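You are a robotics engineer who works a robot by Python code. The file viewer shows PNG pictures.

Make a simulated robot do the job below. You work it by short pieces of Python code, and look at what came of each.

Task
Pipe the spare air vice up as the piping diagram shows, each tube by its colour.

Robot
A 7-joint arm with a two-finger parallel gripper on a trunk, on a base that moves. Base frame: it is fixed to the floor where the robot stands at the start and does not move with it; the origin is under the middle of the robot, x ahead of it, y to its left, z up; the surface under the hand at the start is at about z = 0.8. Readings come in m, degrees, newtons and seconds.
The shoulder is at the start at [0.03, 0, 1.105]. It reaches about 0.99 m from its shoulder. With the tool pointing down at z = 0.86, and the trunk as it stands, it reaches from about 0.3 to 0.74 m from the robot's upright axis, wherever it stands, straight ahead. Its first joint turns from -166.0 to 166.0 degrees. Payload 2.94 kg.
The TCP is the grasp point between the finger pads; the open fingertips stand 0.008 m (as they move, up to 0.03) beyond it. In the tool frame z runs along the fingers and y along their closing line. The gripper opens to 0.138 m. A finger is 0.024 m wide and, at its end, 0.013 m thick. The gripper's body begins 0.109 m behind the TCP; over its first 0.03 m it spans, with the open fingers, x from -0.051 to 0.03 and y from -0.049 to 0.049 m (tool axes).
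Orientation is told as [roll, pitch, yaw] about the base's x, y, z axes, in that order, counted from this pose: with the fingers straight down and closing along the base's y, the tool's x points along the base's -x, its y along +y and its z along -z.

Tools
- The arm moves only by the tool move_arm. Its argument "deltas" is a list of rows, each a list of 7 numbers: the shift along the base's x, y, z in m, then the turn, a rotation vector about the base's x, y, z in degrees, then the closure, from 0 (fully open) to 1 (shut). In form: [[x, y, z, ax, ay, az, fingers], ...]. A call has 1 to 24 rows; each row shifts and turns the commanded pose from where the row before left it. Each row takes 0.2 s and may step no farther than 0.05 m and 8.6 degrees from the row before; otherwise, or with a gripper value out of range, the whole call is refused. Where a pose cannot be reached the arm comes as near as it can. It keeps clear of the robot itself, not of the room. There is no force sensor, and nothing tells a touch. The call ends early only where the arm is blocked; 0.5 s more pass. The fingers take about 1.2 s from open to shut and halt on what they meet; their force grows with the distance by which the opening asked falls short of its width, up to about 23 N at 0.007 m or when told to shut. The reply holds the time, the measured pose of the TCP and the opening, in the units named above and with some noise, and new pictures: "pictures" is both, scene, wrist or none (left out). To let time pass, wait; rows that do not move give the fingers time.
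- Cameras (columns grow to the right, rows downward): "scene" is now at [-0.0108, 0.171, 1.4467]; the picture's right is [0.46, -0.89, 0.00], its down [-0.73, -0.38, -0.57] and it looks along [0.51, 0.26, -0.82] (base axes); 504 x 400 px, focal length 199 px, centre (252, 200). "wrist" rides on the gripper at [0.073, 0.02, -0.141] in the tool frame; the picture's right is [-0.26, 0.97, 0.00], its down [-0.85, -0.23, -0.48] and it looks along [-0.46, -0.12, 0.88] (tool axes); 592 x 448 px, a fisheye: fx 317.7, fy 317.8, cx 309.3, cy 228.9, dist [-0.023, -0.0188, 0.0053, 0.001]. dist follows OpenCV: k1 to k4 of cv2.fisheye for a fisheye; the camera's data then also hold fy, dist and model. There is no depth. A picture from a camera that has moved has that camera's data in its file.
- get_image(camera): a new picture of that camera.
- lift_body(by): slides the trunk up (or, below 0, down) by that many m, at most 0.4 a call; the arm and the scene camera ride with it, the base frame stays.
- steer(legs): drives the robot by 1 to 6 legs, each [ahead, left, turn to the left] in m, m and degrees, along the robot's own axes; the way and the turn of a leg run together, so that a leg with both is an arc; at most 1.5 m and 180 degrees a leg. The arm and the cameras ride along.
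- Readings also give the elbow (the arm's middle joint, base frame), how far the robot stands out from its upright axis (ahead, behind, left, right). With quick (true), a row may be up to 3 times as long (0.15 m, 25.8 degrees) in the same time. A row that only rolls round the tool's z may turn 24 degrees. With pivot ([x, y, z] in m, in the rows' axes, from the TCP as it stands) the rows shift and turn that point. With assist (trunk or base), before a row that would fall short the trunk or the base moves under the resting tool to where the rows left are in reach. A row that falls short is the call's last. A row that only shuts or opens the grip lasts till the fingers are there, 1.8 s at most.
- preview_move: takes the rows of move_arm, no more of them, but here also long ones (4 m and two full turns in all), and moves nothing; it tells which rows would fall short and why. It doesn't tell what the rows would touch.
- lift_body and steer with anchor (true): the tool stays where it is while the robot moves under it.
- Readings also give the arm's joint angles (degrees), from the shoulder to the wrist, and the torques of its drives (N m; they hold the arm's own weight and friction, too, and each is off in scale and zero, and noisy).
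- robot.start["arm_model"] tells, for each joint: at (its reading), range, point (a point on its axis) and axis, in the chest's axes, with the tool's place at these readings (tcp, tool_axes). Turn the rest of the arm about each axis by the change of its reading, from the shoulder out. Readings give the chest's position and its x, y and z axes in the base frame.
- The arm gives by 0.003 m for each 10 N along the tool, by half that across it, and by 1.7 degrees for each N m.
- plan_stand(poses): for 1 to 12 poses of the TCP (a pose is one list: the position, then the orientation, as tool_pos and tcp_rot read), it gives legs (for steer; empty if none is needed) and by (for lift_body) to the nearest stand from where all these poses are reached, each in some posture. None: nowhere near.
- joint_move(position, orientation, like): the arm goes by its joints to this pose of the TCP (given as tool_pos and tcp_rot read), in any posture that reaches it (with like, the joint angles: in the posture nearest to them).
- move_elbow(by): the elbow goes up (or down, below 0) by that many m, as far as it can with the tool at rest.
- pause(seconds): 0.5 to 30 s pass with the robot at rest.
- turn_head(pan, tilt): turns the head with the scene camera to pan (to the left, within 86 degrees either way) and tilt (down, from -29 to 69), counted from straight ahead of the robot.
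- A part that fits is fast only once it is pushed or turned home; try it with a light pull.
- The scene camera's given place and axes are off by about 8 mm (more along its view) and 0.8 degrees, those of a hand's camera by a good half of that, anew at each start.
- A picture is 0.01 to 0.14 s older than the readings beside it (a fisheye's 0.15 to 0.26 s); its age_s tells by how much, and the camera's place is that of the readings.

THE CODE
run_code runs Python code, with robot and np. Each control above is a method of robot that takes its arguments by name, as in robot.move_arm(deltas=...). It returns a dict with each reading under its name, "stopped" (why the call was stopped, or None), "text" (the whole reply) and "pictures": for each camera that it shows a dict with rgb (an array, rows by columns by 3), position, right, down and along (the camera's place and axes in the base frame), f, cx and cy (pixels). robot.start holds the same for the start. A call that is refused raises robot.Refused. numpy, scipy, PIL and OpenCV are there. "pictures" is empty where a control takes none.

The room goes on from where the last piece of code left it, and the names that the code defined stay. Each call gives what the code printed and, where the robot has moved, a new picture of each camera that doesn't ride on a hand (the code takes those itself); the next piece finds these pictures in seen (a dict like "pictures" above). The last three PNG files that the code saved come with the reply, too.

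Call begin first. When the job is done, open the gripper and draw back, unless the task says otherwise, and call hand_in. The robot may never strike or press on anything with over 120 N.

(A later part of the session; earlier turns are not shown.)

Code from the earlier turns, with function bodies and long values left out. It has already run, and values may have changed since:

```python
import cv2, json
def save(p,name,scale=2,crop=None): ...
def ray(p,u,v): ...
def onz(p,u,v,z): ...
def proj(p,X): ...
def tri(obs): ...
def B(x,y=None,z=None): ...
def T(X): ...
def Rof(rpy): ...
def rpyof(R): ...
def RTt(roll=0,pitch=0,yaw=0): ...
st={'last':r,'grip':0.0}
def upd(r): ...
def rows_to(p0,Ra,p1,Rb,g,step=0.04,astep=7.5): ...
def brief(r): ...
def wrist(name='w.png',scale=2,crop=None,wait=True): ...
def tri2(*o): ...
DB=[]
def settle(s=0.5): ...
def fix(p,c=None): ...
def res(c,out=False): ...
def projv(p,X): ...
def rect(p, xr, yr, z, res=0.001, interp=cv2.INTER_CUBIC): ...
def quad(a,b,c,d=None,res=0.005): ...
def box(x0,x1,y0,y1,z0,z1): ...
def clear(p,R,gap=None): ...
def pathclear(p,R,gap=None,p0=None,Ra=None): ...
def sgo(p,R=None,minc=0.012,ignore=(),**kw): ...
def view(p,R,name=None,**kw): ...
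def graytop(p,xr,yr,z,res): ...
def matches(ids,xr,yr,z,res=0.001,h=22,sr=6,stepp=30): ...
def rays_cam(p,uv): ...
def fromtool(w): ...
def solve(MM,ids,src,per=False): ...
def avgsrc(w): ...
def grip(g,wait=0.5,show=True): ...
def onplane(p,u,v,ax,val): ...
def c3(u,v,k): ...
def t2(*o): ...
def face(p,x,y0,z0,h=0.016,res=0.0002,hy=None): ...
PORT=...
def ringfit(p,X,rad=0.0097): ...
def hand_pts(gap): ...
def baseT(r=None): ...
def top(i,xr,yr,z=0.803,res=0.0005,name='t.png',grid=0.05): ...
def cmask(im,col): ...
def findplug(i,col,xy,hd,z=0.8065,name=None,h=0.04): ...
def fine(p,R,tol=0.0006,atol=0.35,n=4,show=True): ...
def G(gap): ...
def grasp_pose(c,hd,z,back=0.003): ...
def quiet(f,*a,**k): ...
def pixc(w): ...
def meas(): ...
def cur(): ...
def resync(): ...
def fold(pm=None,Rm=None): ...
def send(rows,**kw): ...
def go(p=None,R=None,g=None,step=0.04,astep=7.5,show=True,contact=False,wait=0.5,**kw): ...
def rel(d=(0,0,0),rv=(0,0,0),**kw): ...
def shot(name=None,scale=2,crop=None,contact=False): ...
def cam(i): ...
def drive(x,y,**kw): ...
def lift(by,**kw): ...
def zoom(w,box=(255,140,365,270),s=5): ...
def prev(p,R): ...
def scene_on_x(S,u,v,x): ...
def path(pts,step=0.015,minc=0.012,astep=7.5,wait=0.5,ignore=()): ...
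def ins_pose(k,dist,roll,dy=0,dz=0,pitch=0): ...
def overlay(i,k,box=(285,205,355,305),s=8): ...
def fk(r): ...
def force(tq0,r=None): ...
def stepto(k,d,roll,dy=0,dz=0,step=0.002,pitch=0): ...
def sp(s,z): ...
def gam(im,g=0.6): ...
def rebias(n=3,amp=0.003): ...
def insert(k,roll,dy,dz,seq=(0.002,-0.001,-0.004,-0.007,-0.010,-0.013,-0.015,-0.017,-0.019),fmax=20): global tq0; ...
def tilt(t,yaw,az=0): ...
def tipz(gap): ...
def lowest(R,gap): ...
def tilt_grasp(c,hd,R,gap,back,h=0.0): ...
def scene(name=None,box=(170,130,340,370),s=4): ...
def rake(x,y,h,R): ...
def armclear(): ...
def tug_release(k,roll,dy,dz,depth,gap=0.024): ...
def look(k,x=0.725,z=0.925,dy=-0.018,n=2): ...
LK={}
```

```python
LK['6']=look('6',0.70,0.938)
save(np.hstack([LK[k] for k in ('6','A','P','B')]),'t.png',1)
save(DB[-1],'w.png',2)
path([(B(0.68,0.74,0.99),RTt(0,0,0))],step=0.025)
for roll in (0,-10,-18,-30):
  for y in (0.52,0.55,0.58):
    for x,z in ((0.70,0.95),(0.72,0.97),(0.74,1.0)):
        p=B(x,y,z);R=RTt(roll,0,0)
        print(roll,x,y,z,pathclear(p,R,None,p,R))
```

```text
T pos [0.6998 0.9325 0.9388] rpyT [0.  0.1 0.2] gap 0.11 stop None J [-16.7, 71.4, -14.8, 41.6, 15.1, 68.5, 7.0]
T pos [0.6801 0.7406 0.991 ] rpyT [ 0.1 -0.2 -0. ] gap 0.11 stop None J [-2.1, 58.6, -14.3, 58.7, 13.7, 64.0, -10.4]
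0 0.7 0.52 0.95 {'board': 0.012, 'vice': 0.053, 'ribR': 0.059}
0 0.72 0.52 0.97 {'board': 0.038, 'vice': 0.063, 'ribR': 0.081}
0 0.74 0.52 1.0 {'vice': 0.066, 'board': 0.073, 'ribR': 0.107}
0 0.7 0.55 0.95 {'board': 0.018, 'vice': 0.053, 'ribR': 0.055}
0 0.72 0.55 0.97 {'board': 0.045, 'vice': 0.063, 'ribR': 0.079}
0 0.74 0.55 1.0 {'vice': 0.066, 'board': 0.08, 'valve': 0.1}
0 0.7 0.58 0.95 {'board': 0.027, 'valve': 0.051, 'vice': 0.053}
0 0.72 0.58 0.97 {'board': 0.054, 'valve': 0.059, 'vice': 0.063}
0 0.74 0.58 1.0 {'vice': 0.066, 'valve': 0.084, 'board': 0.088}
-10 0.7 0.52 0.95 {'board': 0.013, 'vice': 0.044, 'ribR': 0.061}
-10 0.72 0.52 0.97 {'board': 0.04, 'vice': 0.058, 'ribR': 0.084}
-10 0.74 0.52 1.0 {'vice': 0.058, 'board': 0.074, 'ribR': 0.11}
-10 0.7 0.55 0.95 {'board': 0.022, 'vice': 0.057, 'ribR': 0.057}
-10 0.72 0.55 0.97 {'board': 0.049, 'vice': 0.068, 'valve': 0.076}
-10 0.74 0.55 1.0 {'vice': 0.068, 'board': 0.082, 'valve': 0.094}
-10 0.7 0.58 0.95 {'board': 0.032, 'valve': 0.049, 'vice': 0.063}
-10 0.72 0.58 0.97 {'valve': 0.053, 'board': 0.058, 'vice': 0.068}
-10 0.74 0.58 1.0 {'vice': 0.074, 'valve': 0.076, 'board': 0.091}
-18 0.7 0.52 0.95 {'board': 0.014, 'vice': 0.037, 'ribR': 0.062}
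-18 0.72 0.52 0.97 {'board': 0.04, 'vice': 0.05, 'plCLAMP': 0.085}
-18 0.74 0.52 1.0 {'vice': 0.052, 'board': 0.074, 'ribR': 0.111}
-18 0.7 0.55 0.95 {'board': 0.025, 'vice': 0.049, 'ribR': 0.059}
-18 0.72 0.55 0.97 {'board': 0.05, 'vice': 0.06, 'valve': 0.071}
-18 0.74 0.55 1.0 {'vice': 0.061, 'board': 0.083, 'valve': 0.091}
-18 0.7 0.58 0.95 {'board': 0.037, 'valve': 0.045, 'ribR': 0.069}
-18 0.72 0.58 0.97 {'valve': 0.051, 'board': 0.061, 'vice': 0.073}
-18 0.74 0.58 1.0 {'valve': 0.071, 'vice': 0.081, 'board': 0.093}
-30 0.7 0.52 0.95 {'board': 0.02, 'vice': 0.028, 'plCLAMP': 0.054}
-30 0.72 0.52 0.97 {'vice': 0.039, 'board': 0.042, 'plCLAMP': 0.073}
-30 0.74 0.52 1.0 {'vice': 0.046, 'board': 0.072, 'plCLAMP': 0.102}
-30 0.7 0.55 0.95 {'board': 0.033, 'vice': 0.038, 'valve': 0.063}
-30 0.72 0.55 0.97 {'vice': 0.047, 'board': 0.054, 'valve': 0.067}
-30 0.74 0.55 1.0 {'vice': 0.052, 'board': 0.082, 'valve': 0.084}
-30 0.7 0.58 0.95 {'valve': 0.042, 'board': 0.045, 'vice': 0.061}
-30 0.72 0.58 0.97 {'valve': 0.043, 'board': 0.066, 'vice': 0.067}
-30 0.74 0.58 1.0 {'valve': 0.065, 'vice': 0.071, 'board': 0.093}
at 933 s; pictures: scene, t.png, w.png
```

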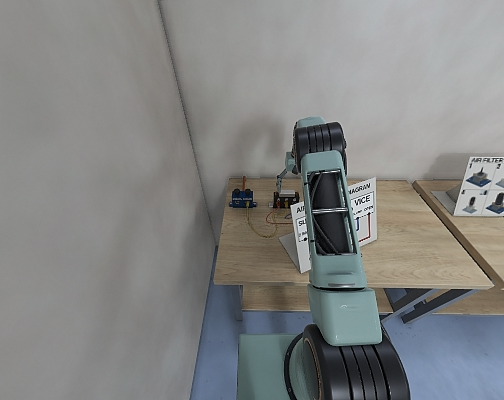

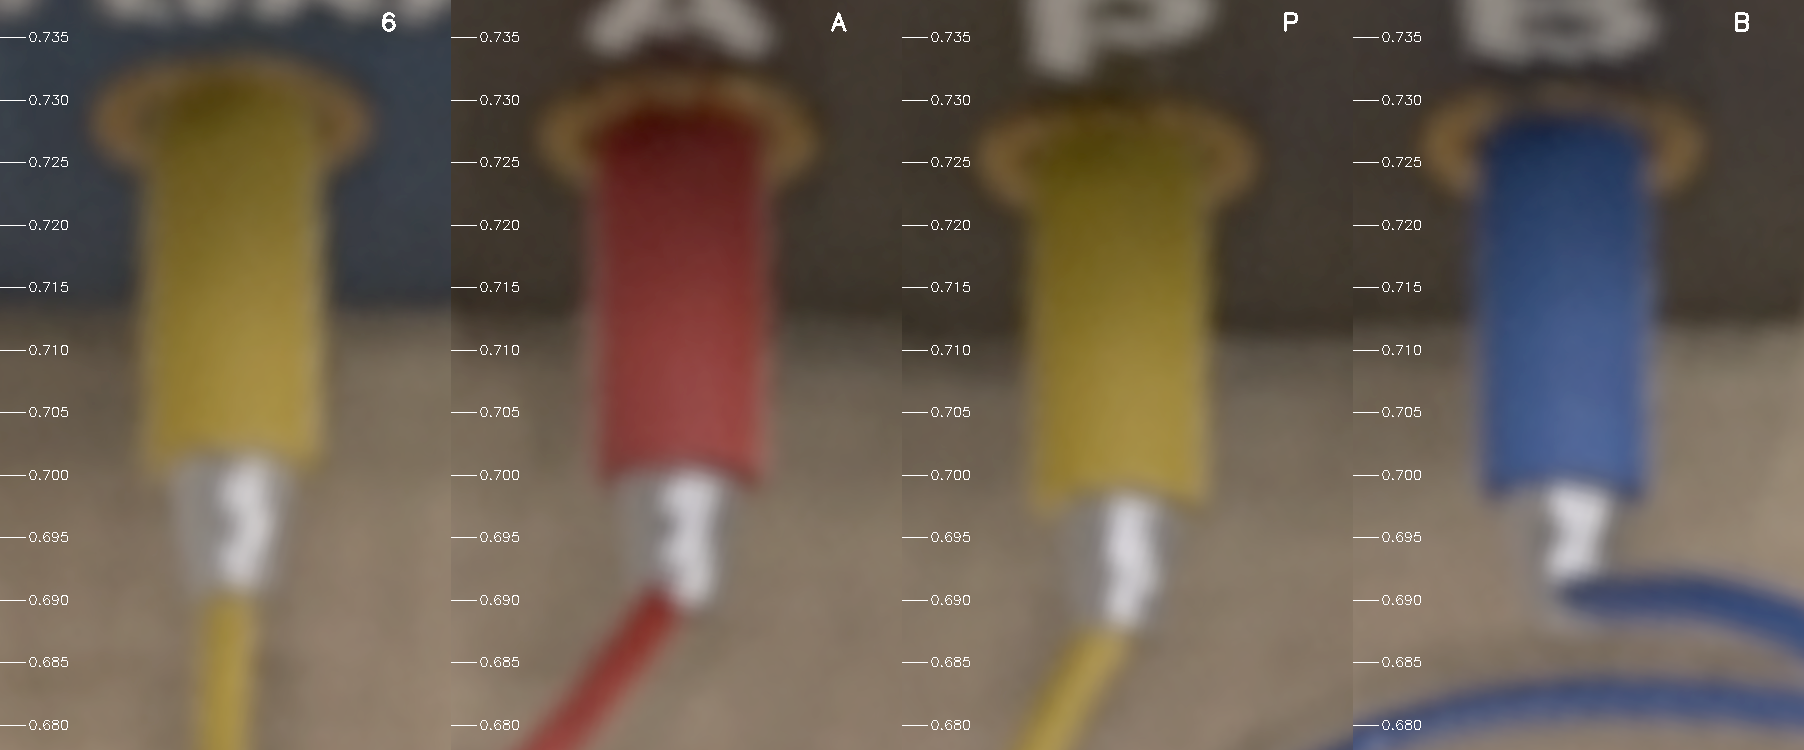

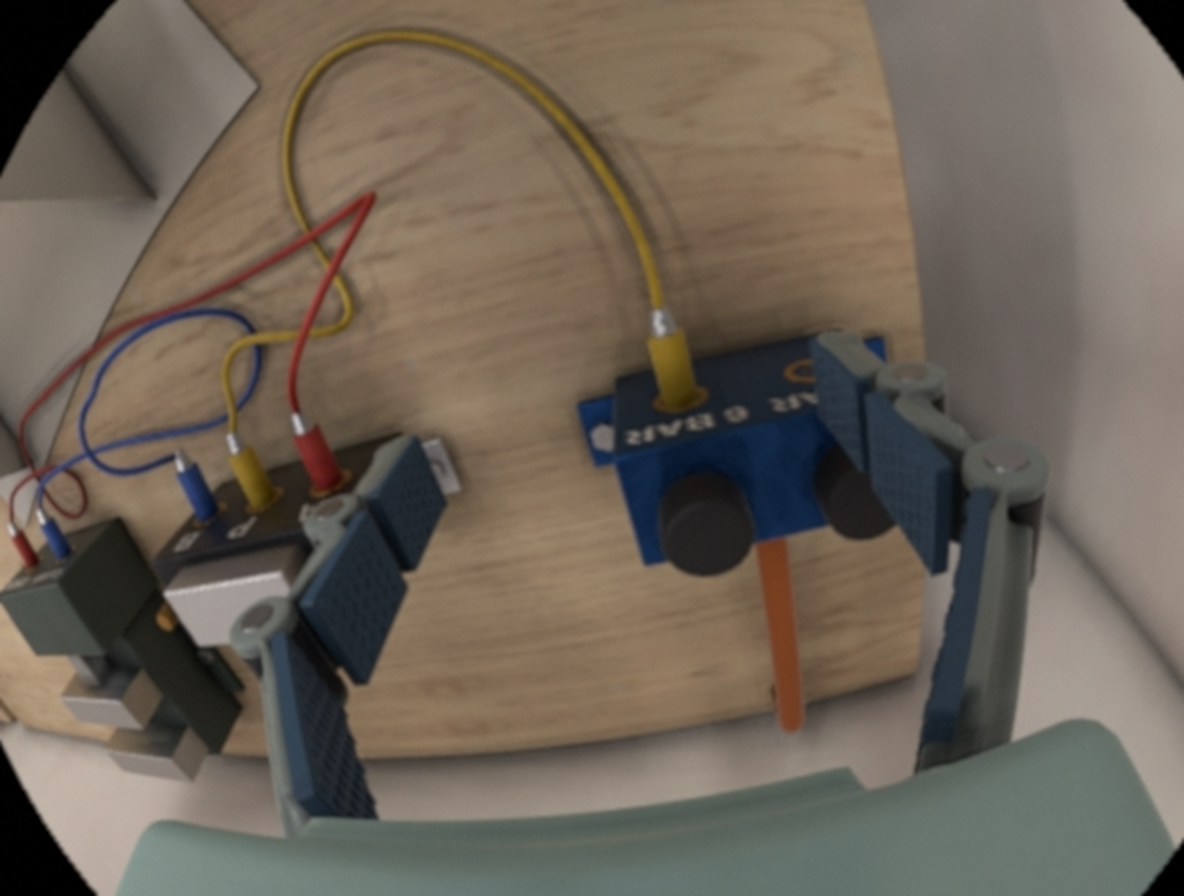

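```python
drive(0.015,0.66,anchor=True)
R=RTt(-10,0,0)
for p in (B(0.71,0.62,0.99),B(0.72,0.525,0.955)): print(prev(p,R),pathclear(p,R,None,p,R))
path([(B(0.715,0.62,0.99),R)],step=0.02)
print(armclear())
path([(B(0.72,0.525,0.955),R)],step=0.012,minc=0.02)
print(armclear())
rebias(2)
def cut(k,idx):
    ims=[rect(cam(i),(0.678,0.738),(PORT[k][1]-0.018,PORT[k][1]+0.018),0.8444,0.00008)[0].astype(float) for i in idx]
    im=gam(np.mean(ims,0).astype(np.uint8),0.7).copy()
    for x_ in np.arange(0.68,0.738,0.005):
        r_=int(round((0.738-x_)/0.00008));cv2.line(im,(0,r_),(25,r_),(255,255,255),1);cv2.putText(im,f'{x_:.3f}',(28,r_+4),0,0.45,(255,255,255),1)
    cv2.putText(im,k,(330,30),0,0.8,(255,255,255),2)
    return im
for j in range(3): w=shot('w.png')
idx=range(len(DB)-3,len(DB))
LK['CLAMP']=cut('CLAMP',idx);LK['OPEN']=cut('OPEN',idx)
save(np.hstack([LK[k] for k in ('A','B','CLAMP','OPEN')]),'t.png',1)
```

```text
base [0.0145 0.6563 0.6   ] stop None dt 3.1000000000000227
T pos [0.6798 0.7361 0.9903] rpyT [ 0.1 -0.2 -0.3] gap 0.11 stop None J [-14.3, 56.5, -15.8, 63.9, 15.0, 61.3, -0.7]
every row is in reach {'valve': 0.058, 'board': 0.076, 'vice': 0.088}
every row is in reach {'board': 0.031, 'vice': 0.045, 'ribR': 0.079}
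T pos [0.7144 0.6212 0.9906] rpyT [-10.2   0.1  -0. ] gap 0.11 stop None J [-8.4, 63.8, -20.2, 50.8, 8.7, 67.1, -3.6]
0.229
T pos [0.721  0.5243 0.9548] rpyT [-10.2   0.1  -0. ] gap 0.11 stop None J [0.8, 69.0, -19.1, 46.0, 8.7, 65.2, -10.8]
0.187
bias mm [-0.25 -0.63  0.13] sd [0.3  0.45 0.46] deg [-0.01  0.06  0.08]
shot 254
shot 255
shot 256
at 946 s; pictures: scene, w.png, t.png
```

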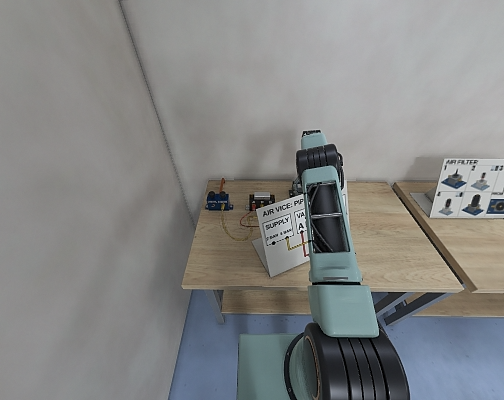

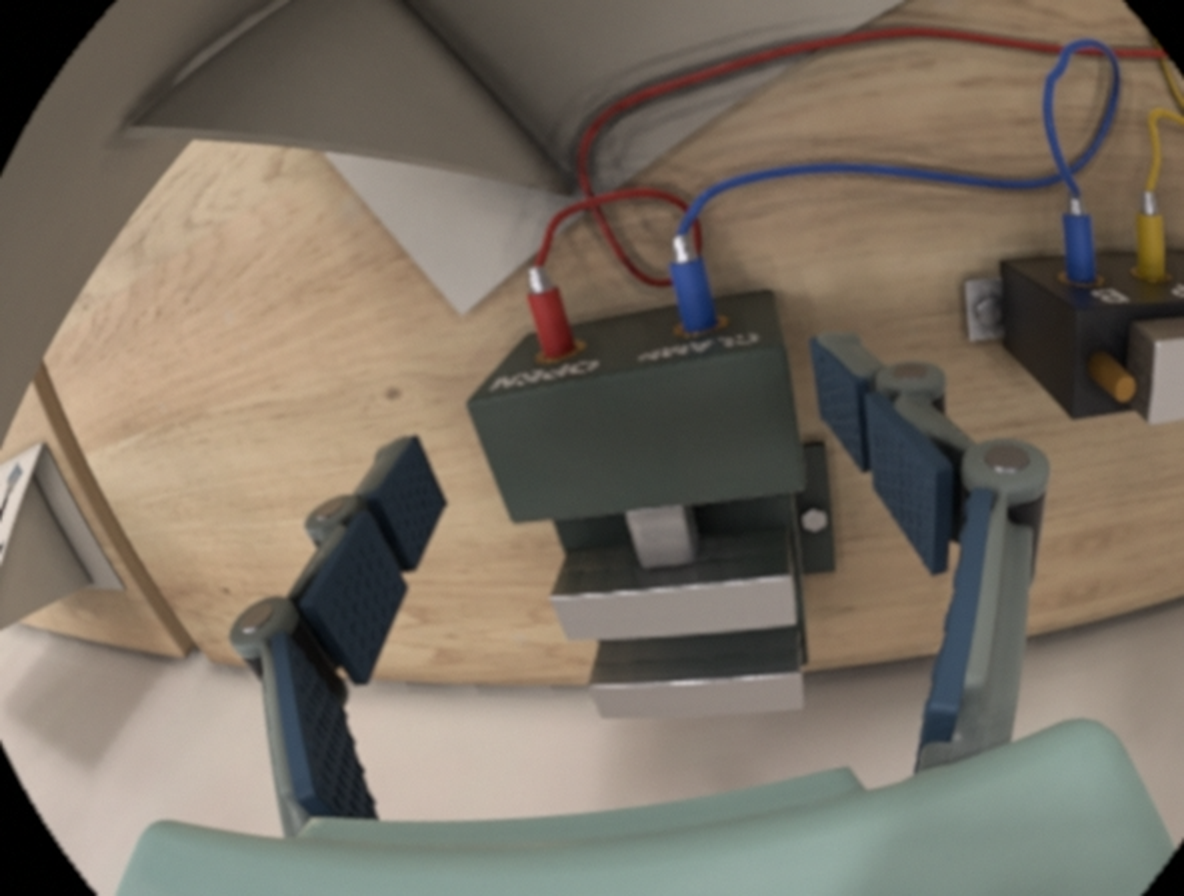

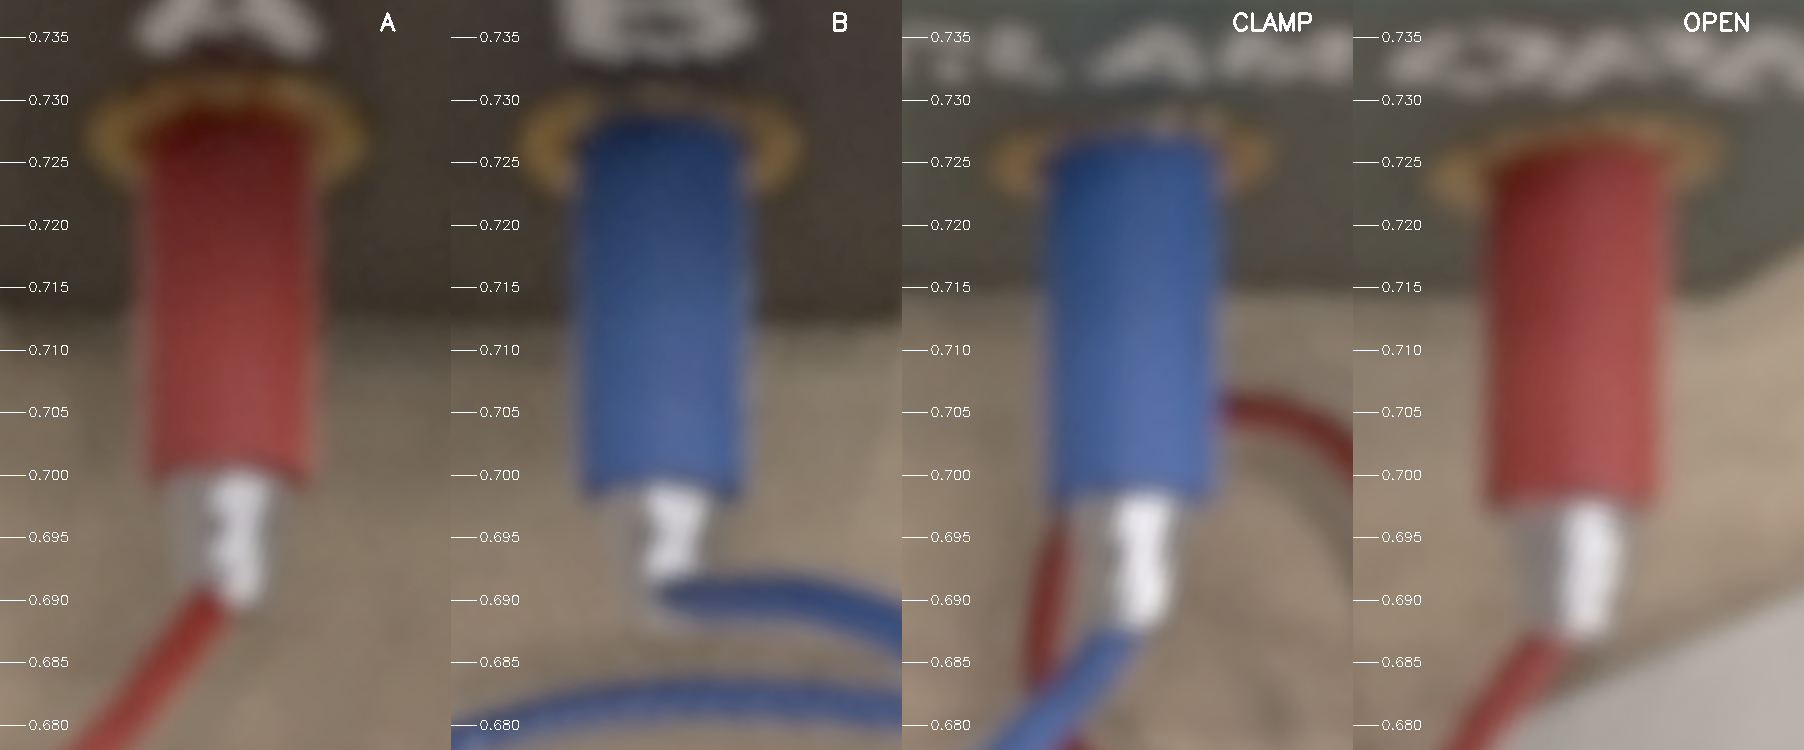

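```python
iR=len(DB)-1
path([(B(0.715,0.62,0.97),RTt(-10,0,0))],step=0.015,minc=0.02)
w1=shot()
path([(B(0.68,0.74,0.97),RTt(0,0,0)),(B(0.66,0.78,0.94),RTt(-20,0,0))],step=0.015,minc=0.02)
w2=shot()
ims=[]
for i in (iR,len(DB)-2,247,len(DB)-1):
    uv=projv(cam(i),B(0.675,0.69,0.85)).astype(int)
    x0=int(np.clip(uv[0]-55,0,592-110));y0=int(np.clip(uv[1]-70,0,448-130))
    ims.append(gam(zoom(DB[i],(x0,y0,x0+110,y0+130),4),0.8));print(i,T(cam(i)['position']))
save(np.hstack(ims),'z.png',1)
save(w2,'w.png',2)
```

```text
T pos [0.7167 0.6195 0.9702] rpyT [-10.1   0.1  -0.3] gap 0.11 stop None J [-7.9, 65.6, -19.1, 50.5, 8.0, 65.5, -2.6]
shot 257
T pos [0.6593 0.7814 0.9393] rpyT [-20.    0.    0.1] gap 0.11 stop None J [-30.3, 66.2, -24.7, 59.3, 4.2, 63.6, 17.0]
shot 258
256 [0.6511 0.5661 1.0857]
257 [0.6463 0.6621 1.1007]
247 [0.6355 0.7055 1.0707]
258 [0.5907 0.8443 1.0612]
at 952 s; pictures: scene, z.png, w.png
```

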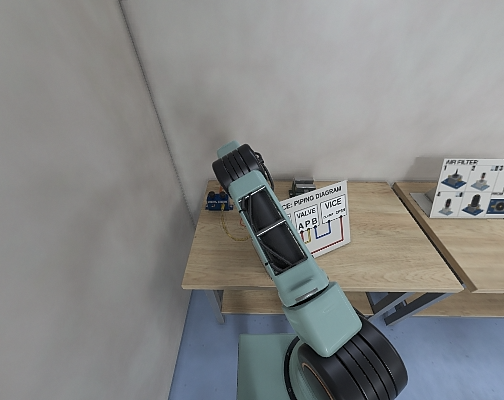

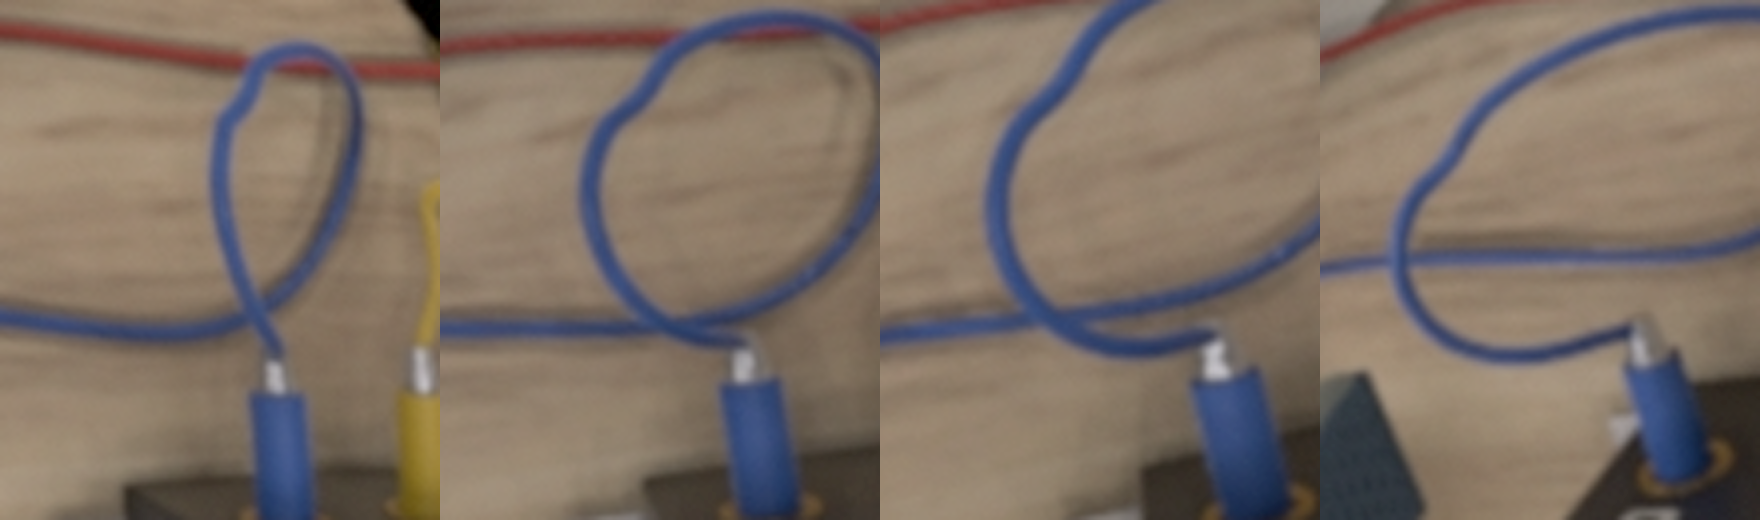

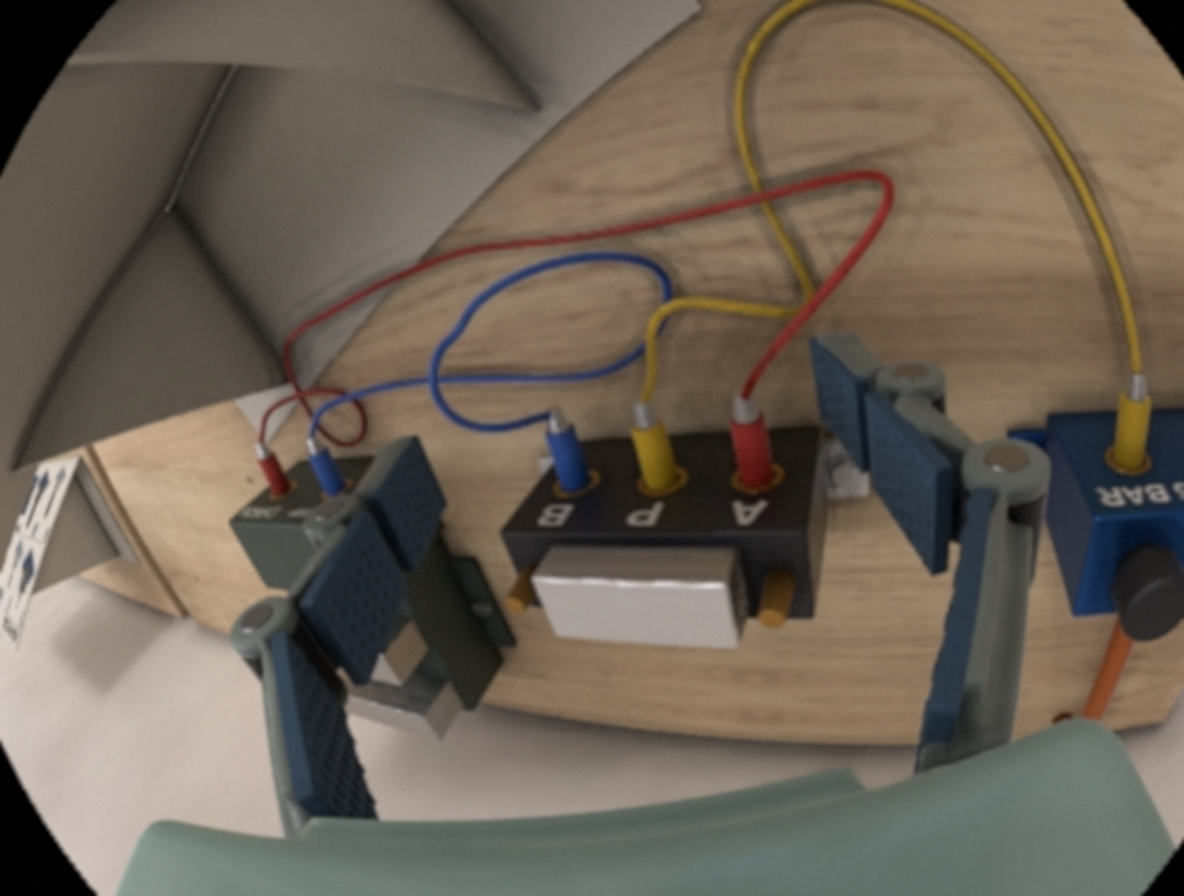

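```python
from scipy import ndimage as ndi
views=[iR,257,247,258,245]
S=4
maps=[]
for i in views:
    im=cv2.resize(np.asarray(DB[i]['rgb']),None,fx=S,fy=S,interpolation=cv2.INTER_CUBIC).astype(float)
    b=(im[...,2]-im[...,0])/(im.sum(2)+30)
    maps.append(ndi.gaussian_filter(np.clip(b,-0.05,0.25),5))
cams=[cam(i) for i in views]
def score(P):
    s=0
    for c_,m in zip(cams,maps):
        uv=np.array([projv(c_,B(*q)) for q in P]);s=s+ndi.map_coordinates(m,[(uv[:,1]+.5)*S-.5,(uv[:,0]+.5)*S-.5],order=1)
    return s/len(views)
rng=np.random.default_rng(0)
pts=[np.array([0.6885,0.7052,0.8444])];d=np.array([-0.25,-0.6,0.75]);d/=np.linalg.norm(d)
for n in range(34):
    D=d+rng.normal(size=(400,3))*0.25;D/=np.linalg.norm(D,axis=1)[:,None]
    s=score(pts[-1]+D*0.007)+score(pts[-1]+D*0.012)*0.5-0.02*(1-D@d)
    d=D[np.argmax(s)];pts.append(pts[-1]+d*0.007)
    print(n+1,round((n+1)*0.007,3),np.round(pts[-1],4),np.round(d,2),round(float(score(pts[-1][None])[0]),3))
pts=np.array(pts)
ims=[]
for i,c_ in list(zip(views,cams))[:4]:
    uv=projv(c_,B(0.66,0.69,0.85)).astype(int)
    x0=int(np.clip(uv[0]-70,0,592-150));y0=int(np.clip(uv[1]-70,0,448-150))
    im=gam(zoom(DB[i],(x0,y0,x0+150,y0+150),3),0.8).copy()
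    for q in pts:
        u=projv(c_,B(*q));cv2.circle(im,(int((u[0]+.5-x0)*3),int((u[1]+.5-y0)*3)),2,(0,255,0),-1)
    ims.append(im)
save(np.hstack(ims),'z.png',1)
```

```text
1 0.007 [0.6881 0.7009 0.8499] [-0.06 -0.61  0.79] 0.112
2 0.014 [0.6868 0.6973 0.8558] [-0.18 -0.51  0.84] 0.137
3 0.021 [0.6849 0.6937 0.8615] [-0.27 -0.52  0.81] 0.16
4 0.028 [0.6824 0.69   0.8669] [-0.36 -0.53  0.77] 0.177
5 0.035 [0.6789 0.6861 0.8714] [-0.5  -0.57  0.65] 0.183
6 0.042 [0.6741 0.6823 0.8749] [-0.68 -0.54  0.49] 0.171
7 0.049 [0.668  0.6794 0.8767] [-0.87 -0.41  0.26] 0.171
8 0.056 [0.661  0.6784 0.8769] [-0.99 -0.14  0.04] 0.154
9 0.063 [0.6542 0.6792 0.8761] [-0.99  0.12 -0.12] 0.17
10 0.07 [0.6479 0.6819 0.8744] [-0.89  0.39 -0.24] 0.157
11 0.077 [0.6432 0.6862 0.8714] [-0.67  0.61 -0.42] 0.158
12 0.084 [0.6394 0.6911 0.8682] [-0.55  0.7  -0.46] 0.178
13 0.091 [0.6352 0.696  0.8656] [-0.61  0.71 -0.37] 0.175
14 0.098 [0.6314 0.701  0.8624] [-0.53  0.71 -0.46] 0.172
15 0.105 [0.6287 0.7066 0.8593] [-0.39  0.81 -0.44] 0.17
16 0.112 [0.6271 0.7118 0.8548] [-0.23  0.73 -0.64] 0.172
17 0.119 [0.6259 0.7182 0.8522] [-0.17  0.91 -0.37] 0.162
18 0.126 [0.6255 0.7244 0.8491] [-0.07  0.9  -0.44] 0.15
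19 0.133 [0.6256 0.7302 0.8451] [ 0.02  0.82 -0.57] 0.141
20 0.14 [0.6264 0.7358 0.841 ] [ 0.11  0.8  -0.59] 0.141
21 0.147 [0.628  0.7412 0.8369] [ 0.23  0.78 -0.59] 0.131
22 0.154 [0.6298 0.7458 0.8319] [ 0.26  0.65 -0.71] 0.126
23 0.161 [0.6322 0.7499 0.8268] [ 0.35  0.59 -0.73] 0.12
24 0.168 [0.6356 0.7533 0.8217] [ 0.48  0.49 -0.73] 0.108
25 0.175 [0.6396 0.756  0.8166] [ 0.58  0.38 -0.72] 0.103
26 0.182 [0.645  0.7573 0.8124] [ 0.78  0.18 -0.6 ] 0.127
27 0.189 [0.6506 0.7569 0.8081] [ 0.79 -0.05 -0.61] 0.154
28 0.196 [0.656  0.756  0.8038] [ 0.78 -0.13 -0.62] 0.151
29 0.203 [0.6616 0.7544 0.7999] [ 0.79 -0.24 -0.56] 0.114
30 0.21 [0.6673 0.7506 0.7986] [ 0.82 -0.53 -0.19] 0.096
31 0.217 [0.6728 0.7463 0.7981] [ 0.79 -0.61 -0.07] 0.093
32 0.224 [0.6774 0.7411 0.799 ] [ 0.66 -0.74  0.12] 0.09
33 0.231 [0.6812 0.7354 0.8005] [ 0.54 -0.82  0.22] 0.103
34 0.238 [0.6848 0.7295 0.7996] [ 0.51 -0.85 -0.12] 0.122
at 952 s; pictures: z.png
```

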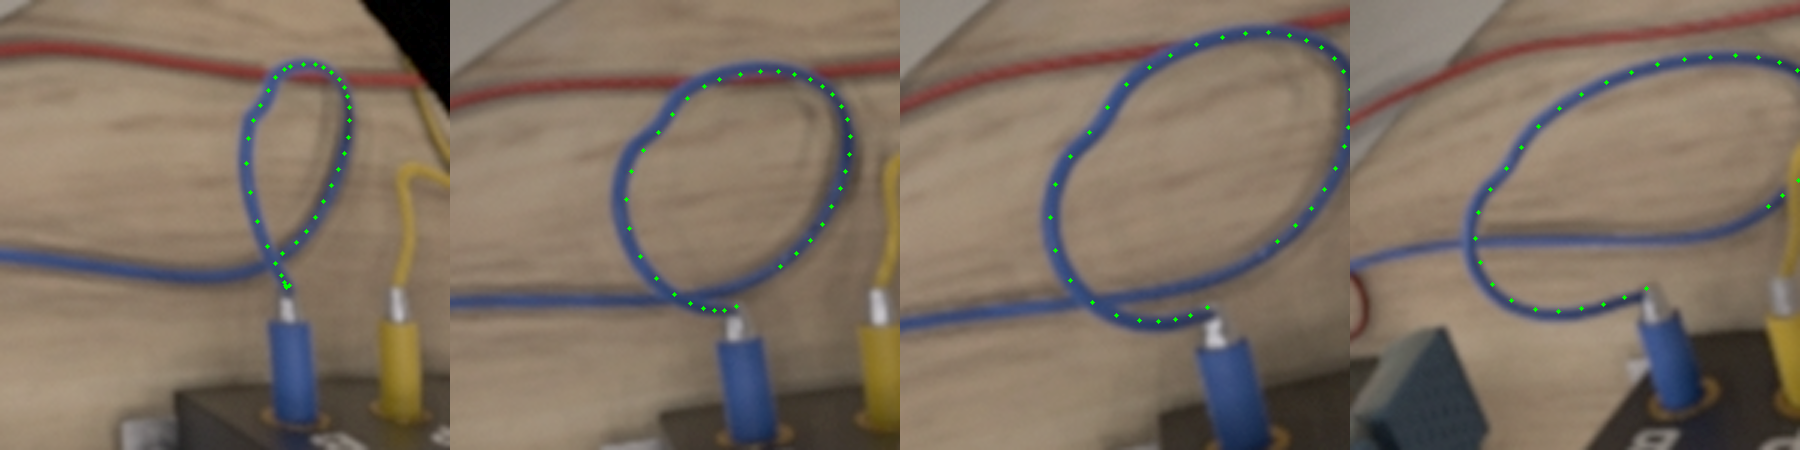

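```python
R=RTt(0,0,0)
path([(B(0.658,0.679,0.97),R)],step=0.02,minc=0.015)
grip(G(0.025))
for q in ((0.658,0.679,0.8955),(0.645,0.69,0.885),(0.629,0.705,0.8635)): print(pathclear(B(*q),R,None,B(*q),R))
path([(B(0.658,0.679,0.925),R)],step=0.012,minc=0.015)
w1=shot()
path([(B(0.658,0.679,0.8955),R)],step=0.008,minc=0.012)
w2=shot()
save(np.hstack([gam(zoom(w,(220,110,400,310),4),0.8) for w in (w1,w2)]),'z.png',1)
```

```text
T pos [0.6574 0.6803 0.9698] rpyT [-0.1  0.  -0.1] gap 0.11 stop None J [-9.4, 53.9, -14.0, 72.8, 13.7, 54.8, -6.1]
grip 0.8188405797101449 gap 0.0245
{'board': 0.023, 'plB': 0.025, 'plP': 0.046}
{'board': 0.022, 'plB': 0.031, 'ribL': 0.038}
{'ribL': 0.025, 'board': 0.025, 'table': 0.036}
T pos [0.6569 0.6789 0.9234] rpyT [-0.1  0.  -0.1] gap 0.0248 stop None J [-8.8, 58.1, -13.0, 72.6, 14.2, 50.8, -6.3]
shot 259
T pos [0.6594 0.6795 0.8958] rpyT [-0.1  0.  -0.1] gap 0.0244 stop None J [-9.0, 61.1, -13.5, 71.7, 15.6, 48.9, -7.2]
shot 260
at 959 s; pictures: scene, z.png
```

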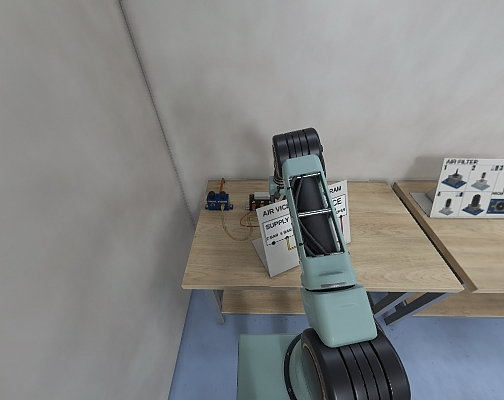

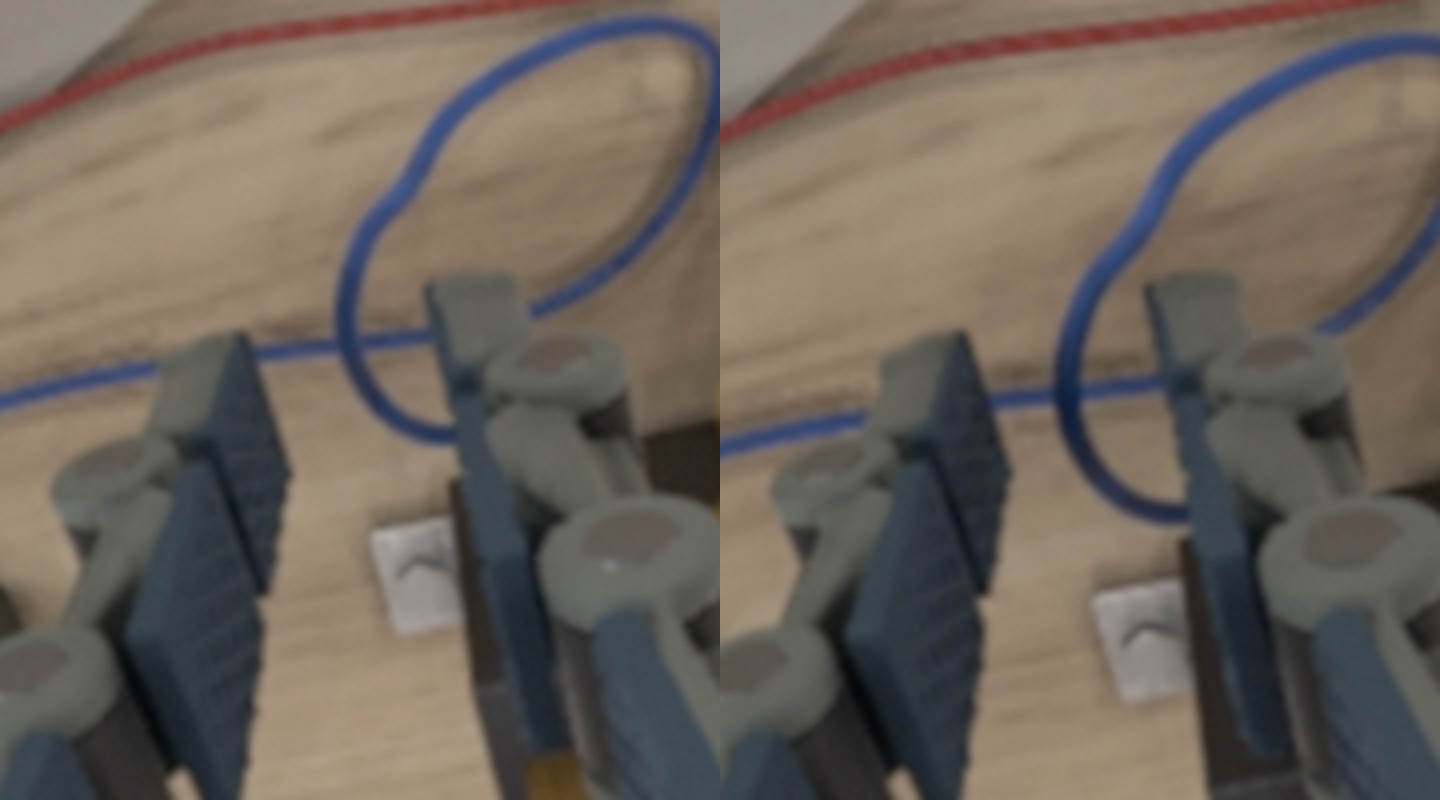

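```python
grip(G(0.001))
w1=shot()
tq0=np.array(st['last']['joint torques'])
for q in ((0.650,0.686,0.888),(0.642,0.695,0.877),(0.636,0.705,0.8635)):
    go(B(*q),R,step=0.006,contact=True);F=force(tq0);print(np.round(F,1))
    if np.hypot(F[0],F[1])>4: break
w2=shot(contact=True)
save(np.hstack([gam(zoom(w,(220,130,420,330),4),0.8) for w in (w1,w2)]),'z.png',1)
```

```text
grip 0.9927536231884058 gap 0.0023
shot 261
lag mm [ 1.3 -0.1  1. ] deg [-0.1  0.  -0.1] tq [-0.54, -23.25, -2.9, -8.01, 0.12, -0.02, 0.01]
T pos [0.6513 0.6859 0.889 ] rpyT [-0.1  0.  -0.1] gap 0.0023 stop None J [-9.7, 61.0, -13.3, 73.6, 15.8, 47.2, -6.8]
[ 0.2  0.4 -1. ]
lag mm [ 0.3  0.5 -0.5] deg [-0.1  0.  -0.1] tq [-0.52, -23.47, -2.89, -7.67, 0.11, 0.0, 0.01]
T pos [0.6423 0.6955 0.8765] rpyT [-0.1  0.  -0.1] gap 0.0023 stop None J [-10.6, 61.2, -13.0, 75.5, 16.0, 45.0, -6.4]
[ 0.1  0.4 -1.2]
lag mm [0.5 0.9 0.2] deg [-0.1 -0.1 -0.1] tq [-0.58, -22.82, -2.66, -7.35, 0.07, 0.23, 0.02]
T pos [0.6365 0.7059 0.8637] rpyT [-0.1 -0.1 -0.1] gap 0.0023 stop None J [-11.6, 62.0, -12.6, 76.6, 16.2, 43.1, -5.6]
[-0.6  0.3 -1.6]
shot 262
at 964 s; pictures: scene, z.png
```

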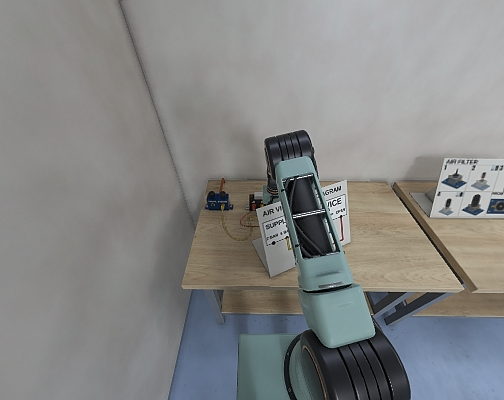

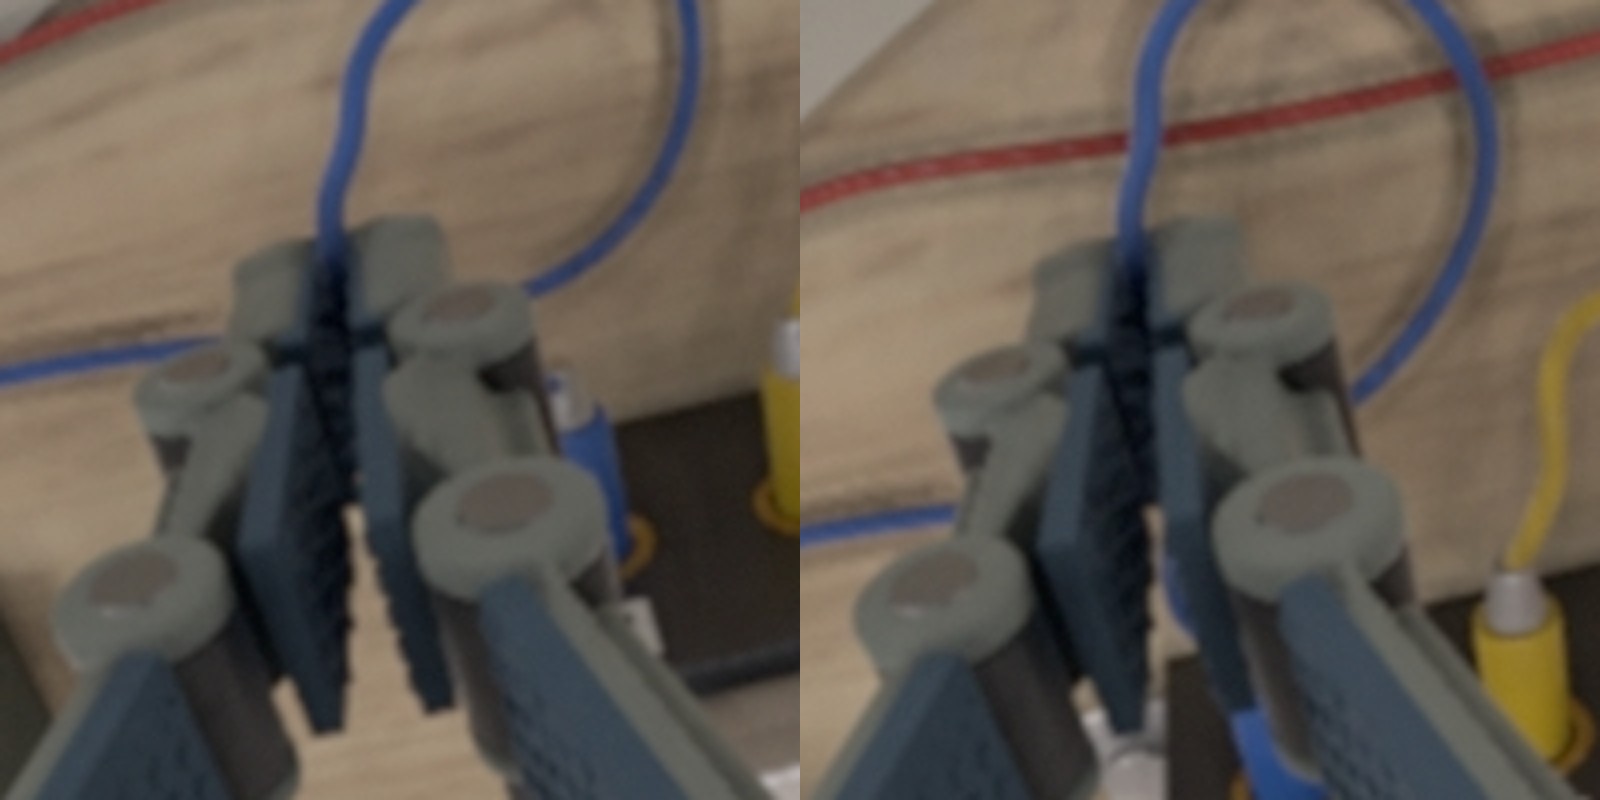

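```python
tq0=np.array(st['last']['joint torques'])
x=0.636
for n in range(8):
    x-=0.0015
    quiet(go,B(x,0.705,0.8635),R,step=0.002,contact=True,show=False);F=force(tq0);print(round(x,4),np.round(F,1))
    if F[0]<-3: break
settle(1.0)
go(B(x+0.003,0.705,0.8635),R,step=0.002,contact=True)
grip(G(0.025))
w1=shot(contact=True)
path([(B(x+0.015,0.705,0.90),R),(B(0.68,0.70,0.94),R)],step=0.01,minc=0.012)
grip(G(0.11))
w2=shot('w.png')
save(np.hstack([gam(zoom(w,(220,130,420,330),4),0.8) for w in (w1,w2)]),'z.png',1)
```

```text
0.6345 [ 0.   0.  -0.5]
0.633 [-0.3  0.1 -0.6]
0.6315 [-1.   0.2 -0.5]
0.63 [-1.4  0.1 -0.6]
0.6285 [-1.9 -0.  -0.1]
0.627 [-1.5 -0.2 -0.8]
0.6255 [-2.6 -0.3 -0.6]
0.624 [-3.3 -0.2 -0.5]
lag mm [0.9 0.4 0.4] deg [-0.1  0.  -0.1] tq [-0.46, -22.99, -2.82, -6.69, 0.03, 0.36, 0.04]
T pos [0.6279 0.7054 0.8639] rpyT [-0.1  0.  -0.1] gap 0.0023 stop None J [-11.7, 60.9, -12.4, 79.0, 16.3, 41.8, -5.8]
grip 0.8188405797101449 gap 0.0246
shot 263
T pos [0.6801 0.7003 0.9406] rpyT [-0.1  0.  -0.1] gap 0.0246 stop None J [-10.3, 60.2, -13.8, 65.1, 14.3, 56.2, -3.8]
grip 0.2028985507246377 gap 0.1095
shot 264
at 980 s; pictures: scene, w.png, z.png
```

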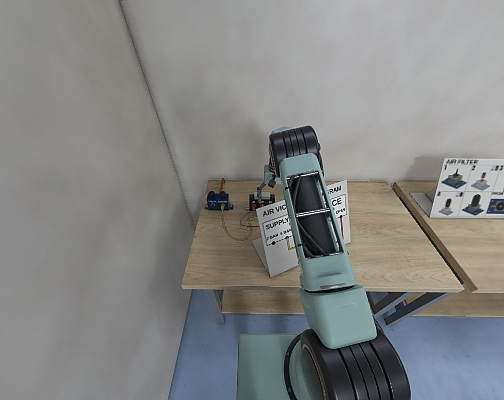

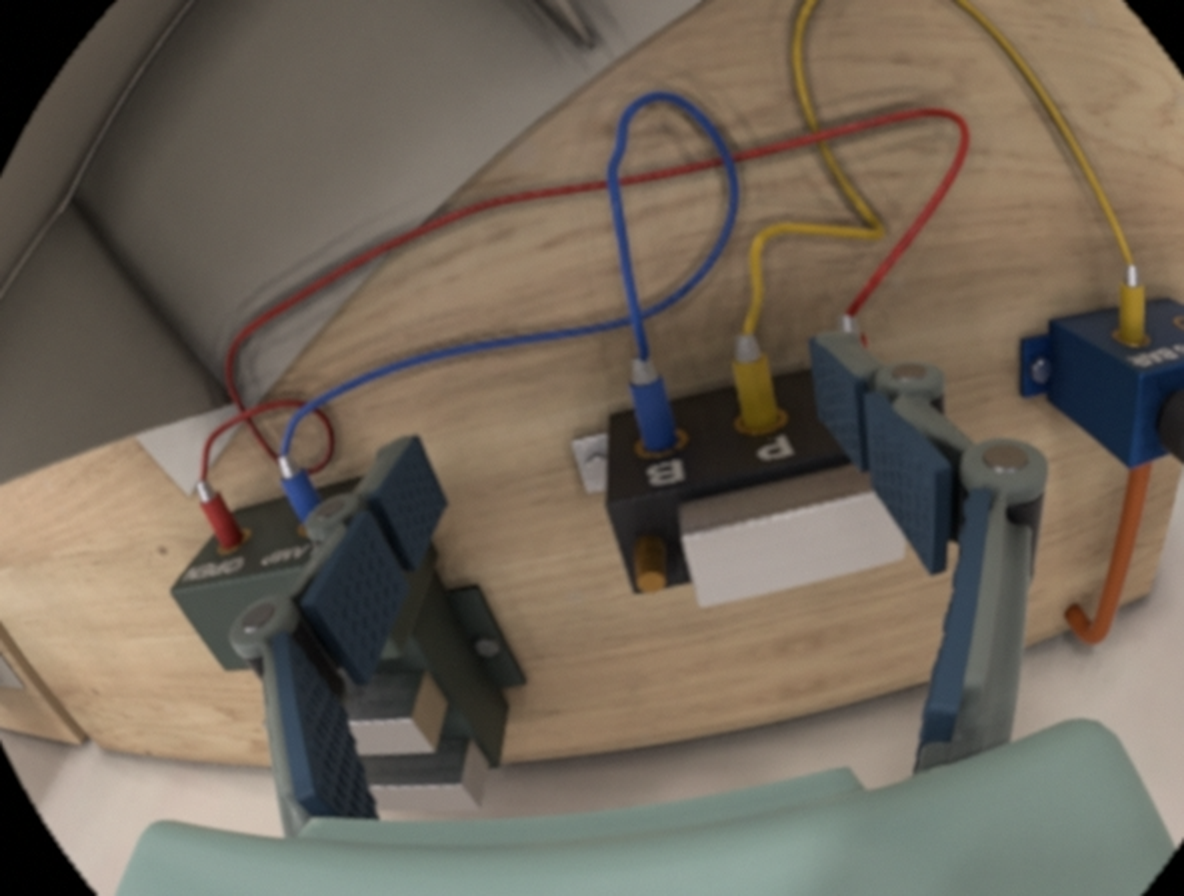

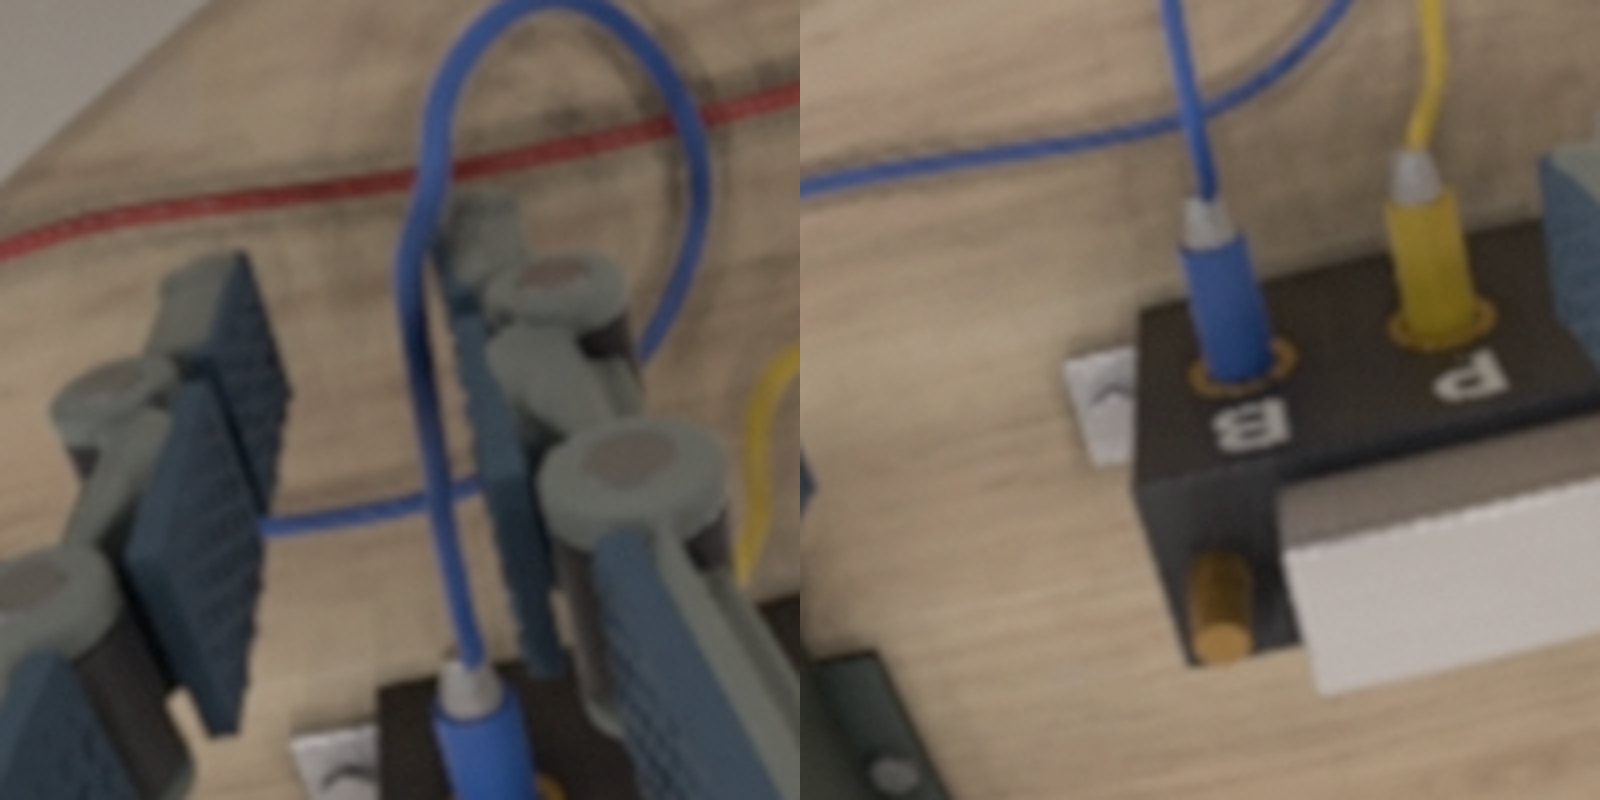

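```python
LK['B2']=look('B',0.705,0.935)
save(np.hstack([LK[k] for k in ('A','B','B2')]),'t.png',1)
path([(B(0.68,0.72,1.05),RTt(0,0,0)),(B(0.66,0.70,1.18),RTt(0,0,0))],step=0.025,minc=0.012)
grip(0.0)
settle(2.0)
w=shot('w.png')
```

```text
T pos [0.7048 0.6873 0.9368] rpyT [-0.1  0.  -0.1] gap 0.1095 stop None J [-8.1, 65.1, -13.7, 55.6, 14.1, 60.6, -4.0]
T pos [0.66   0.7002 1.1794] rpyT [-0.1  0.  -0.1] gap 0.1095 stop None J [-11.4, 42.4, -16.4, 57.8, 11.0, 81.1, -1.8]
grip 0.0 gap 0.1374
shot 267
at 988 s; pictures: scene, t.png, w.png
```

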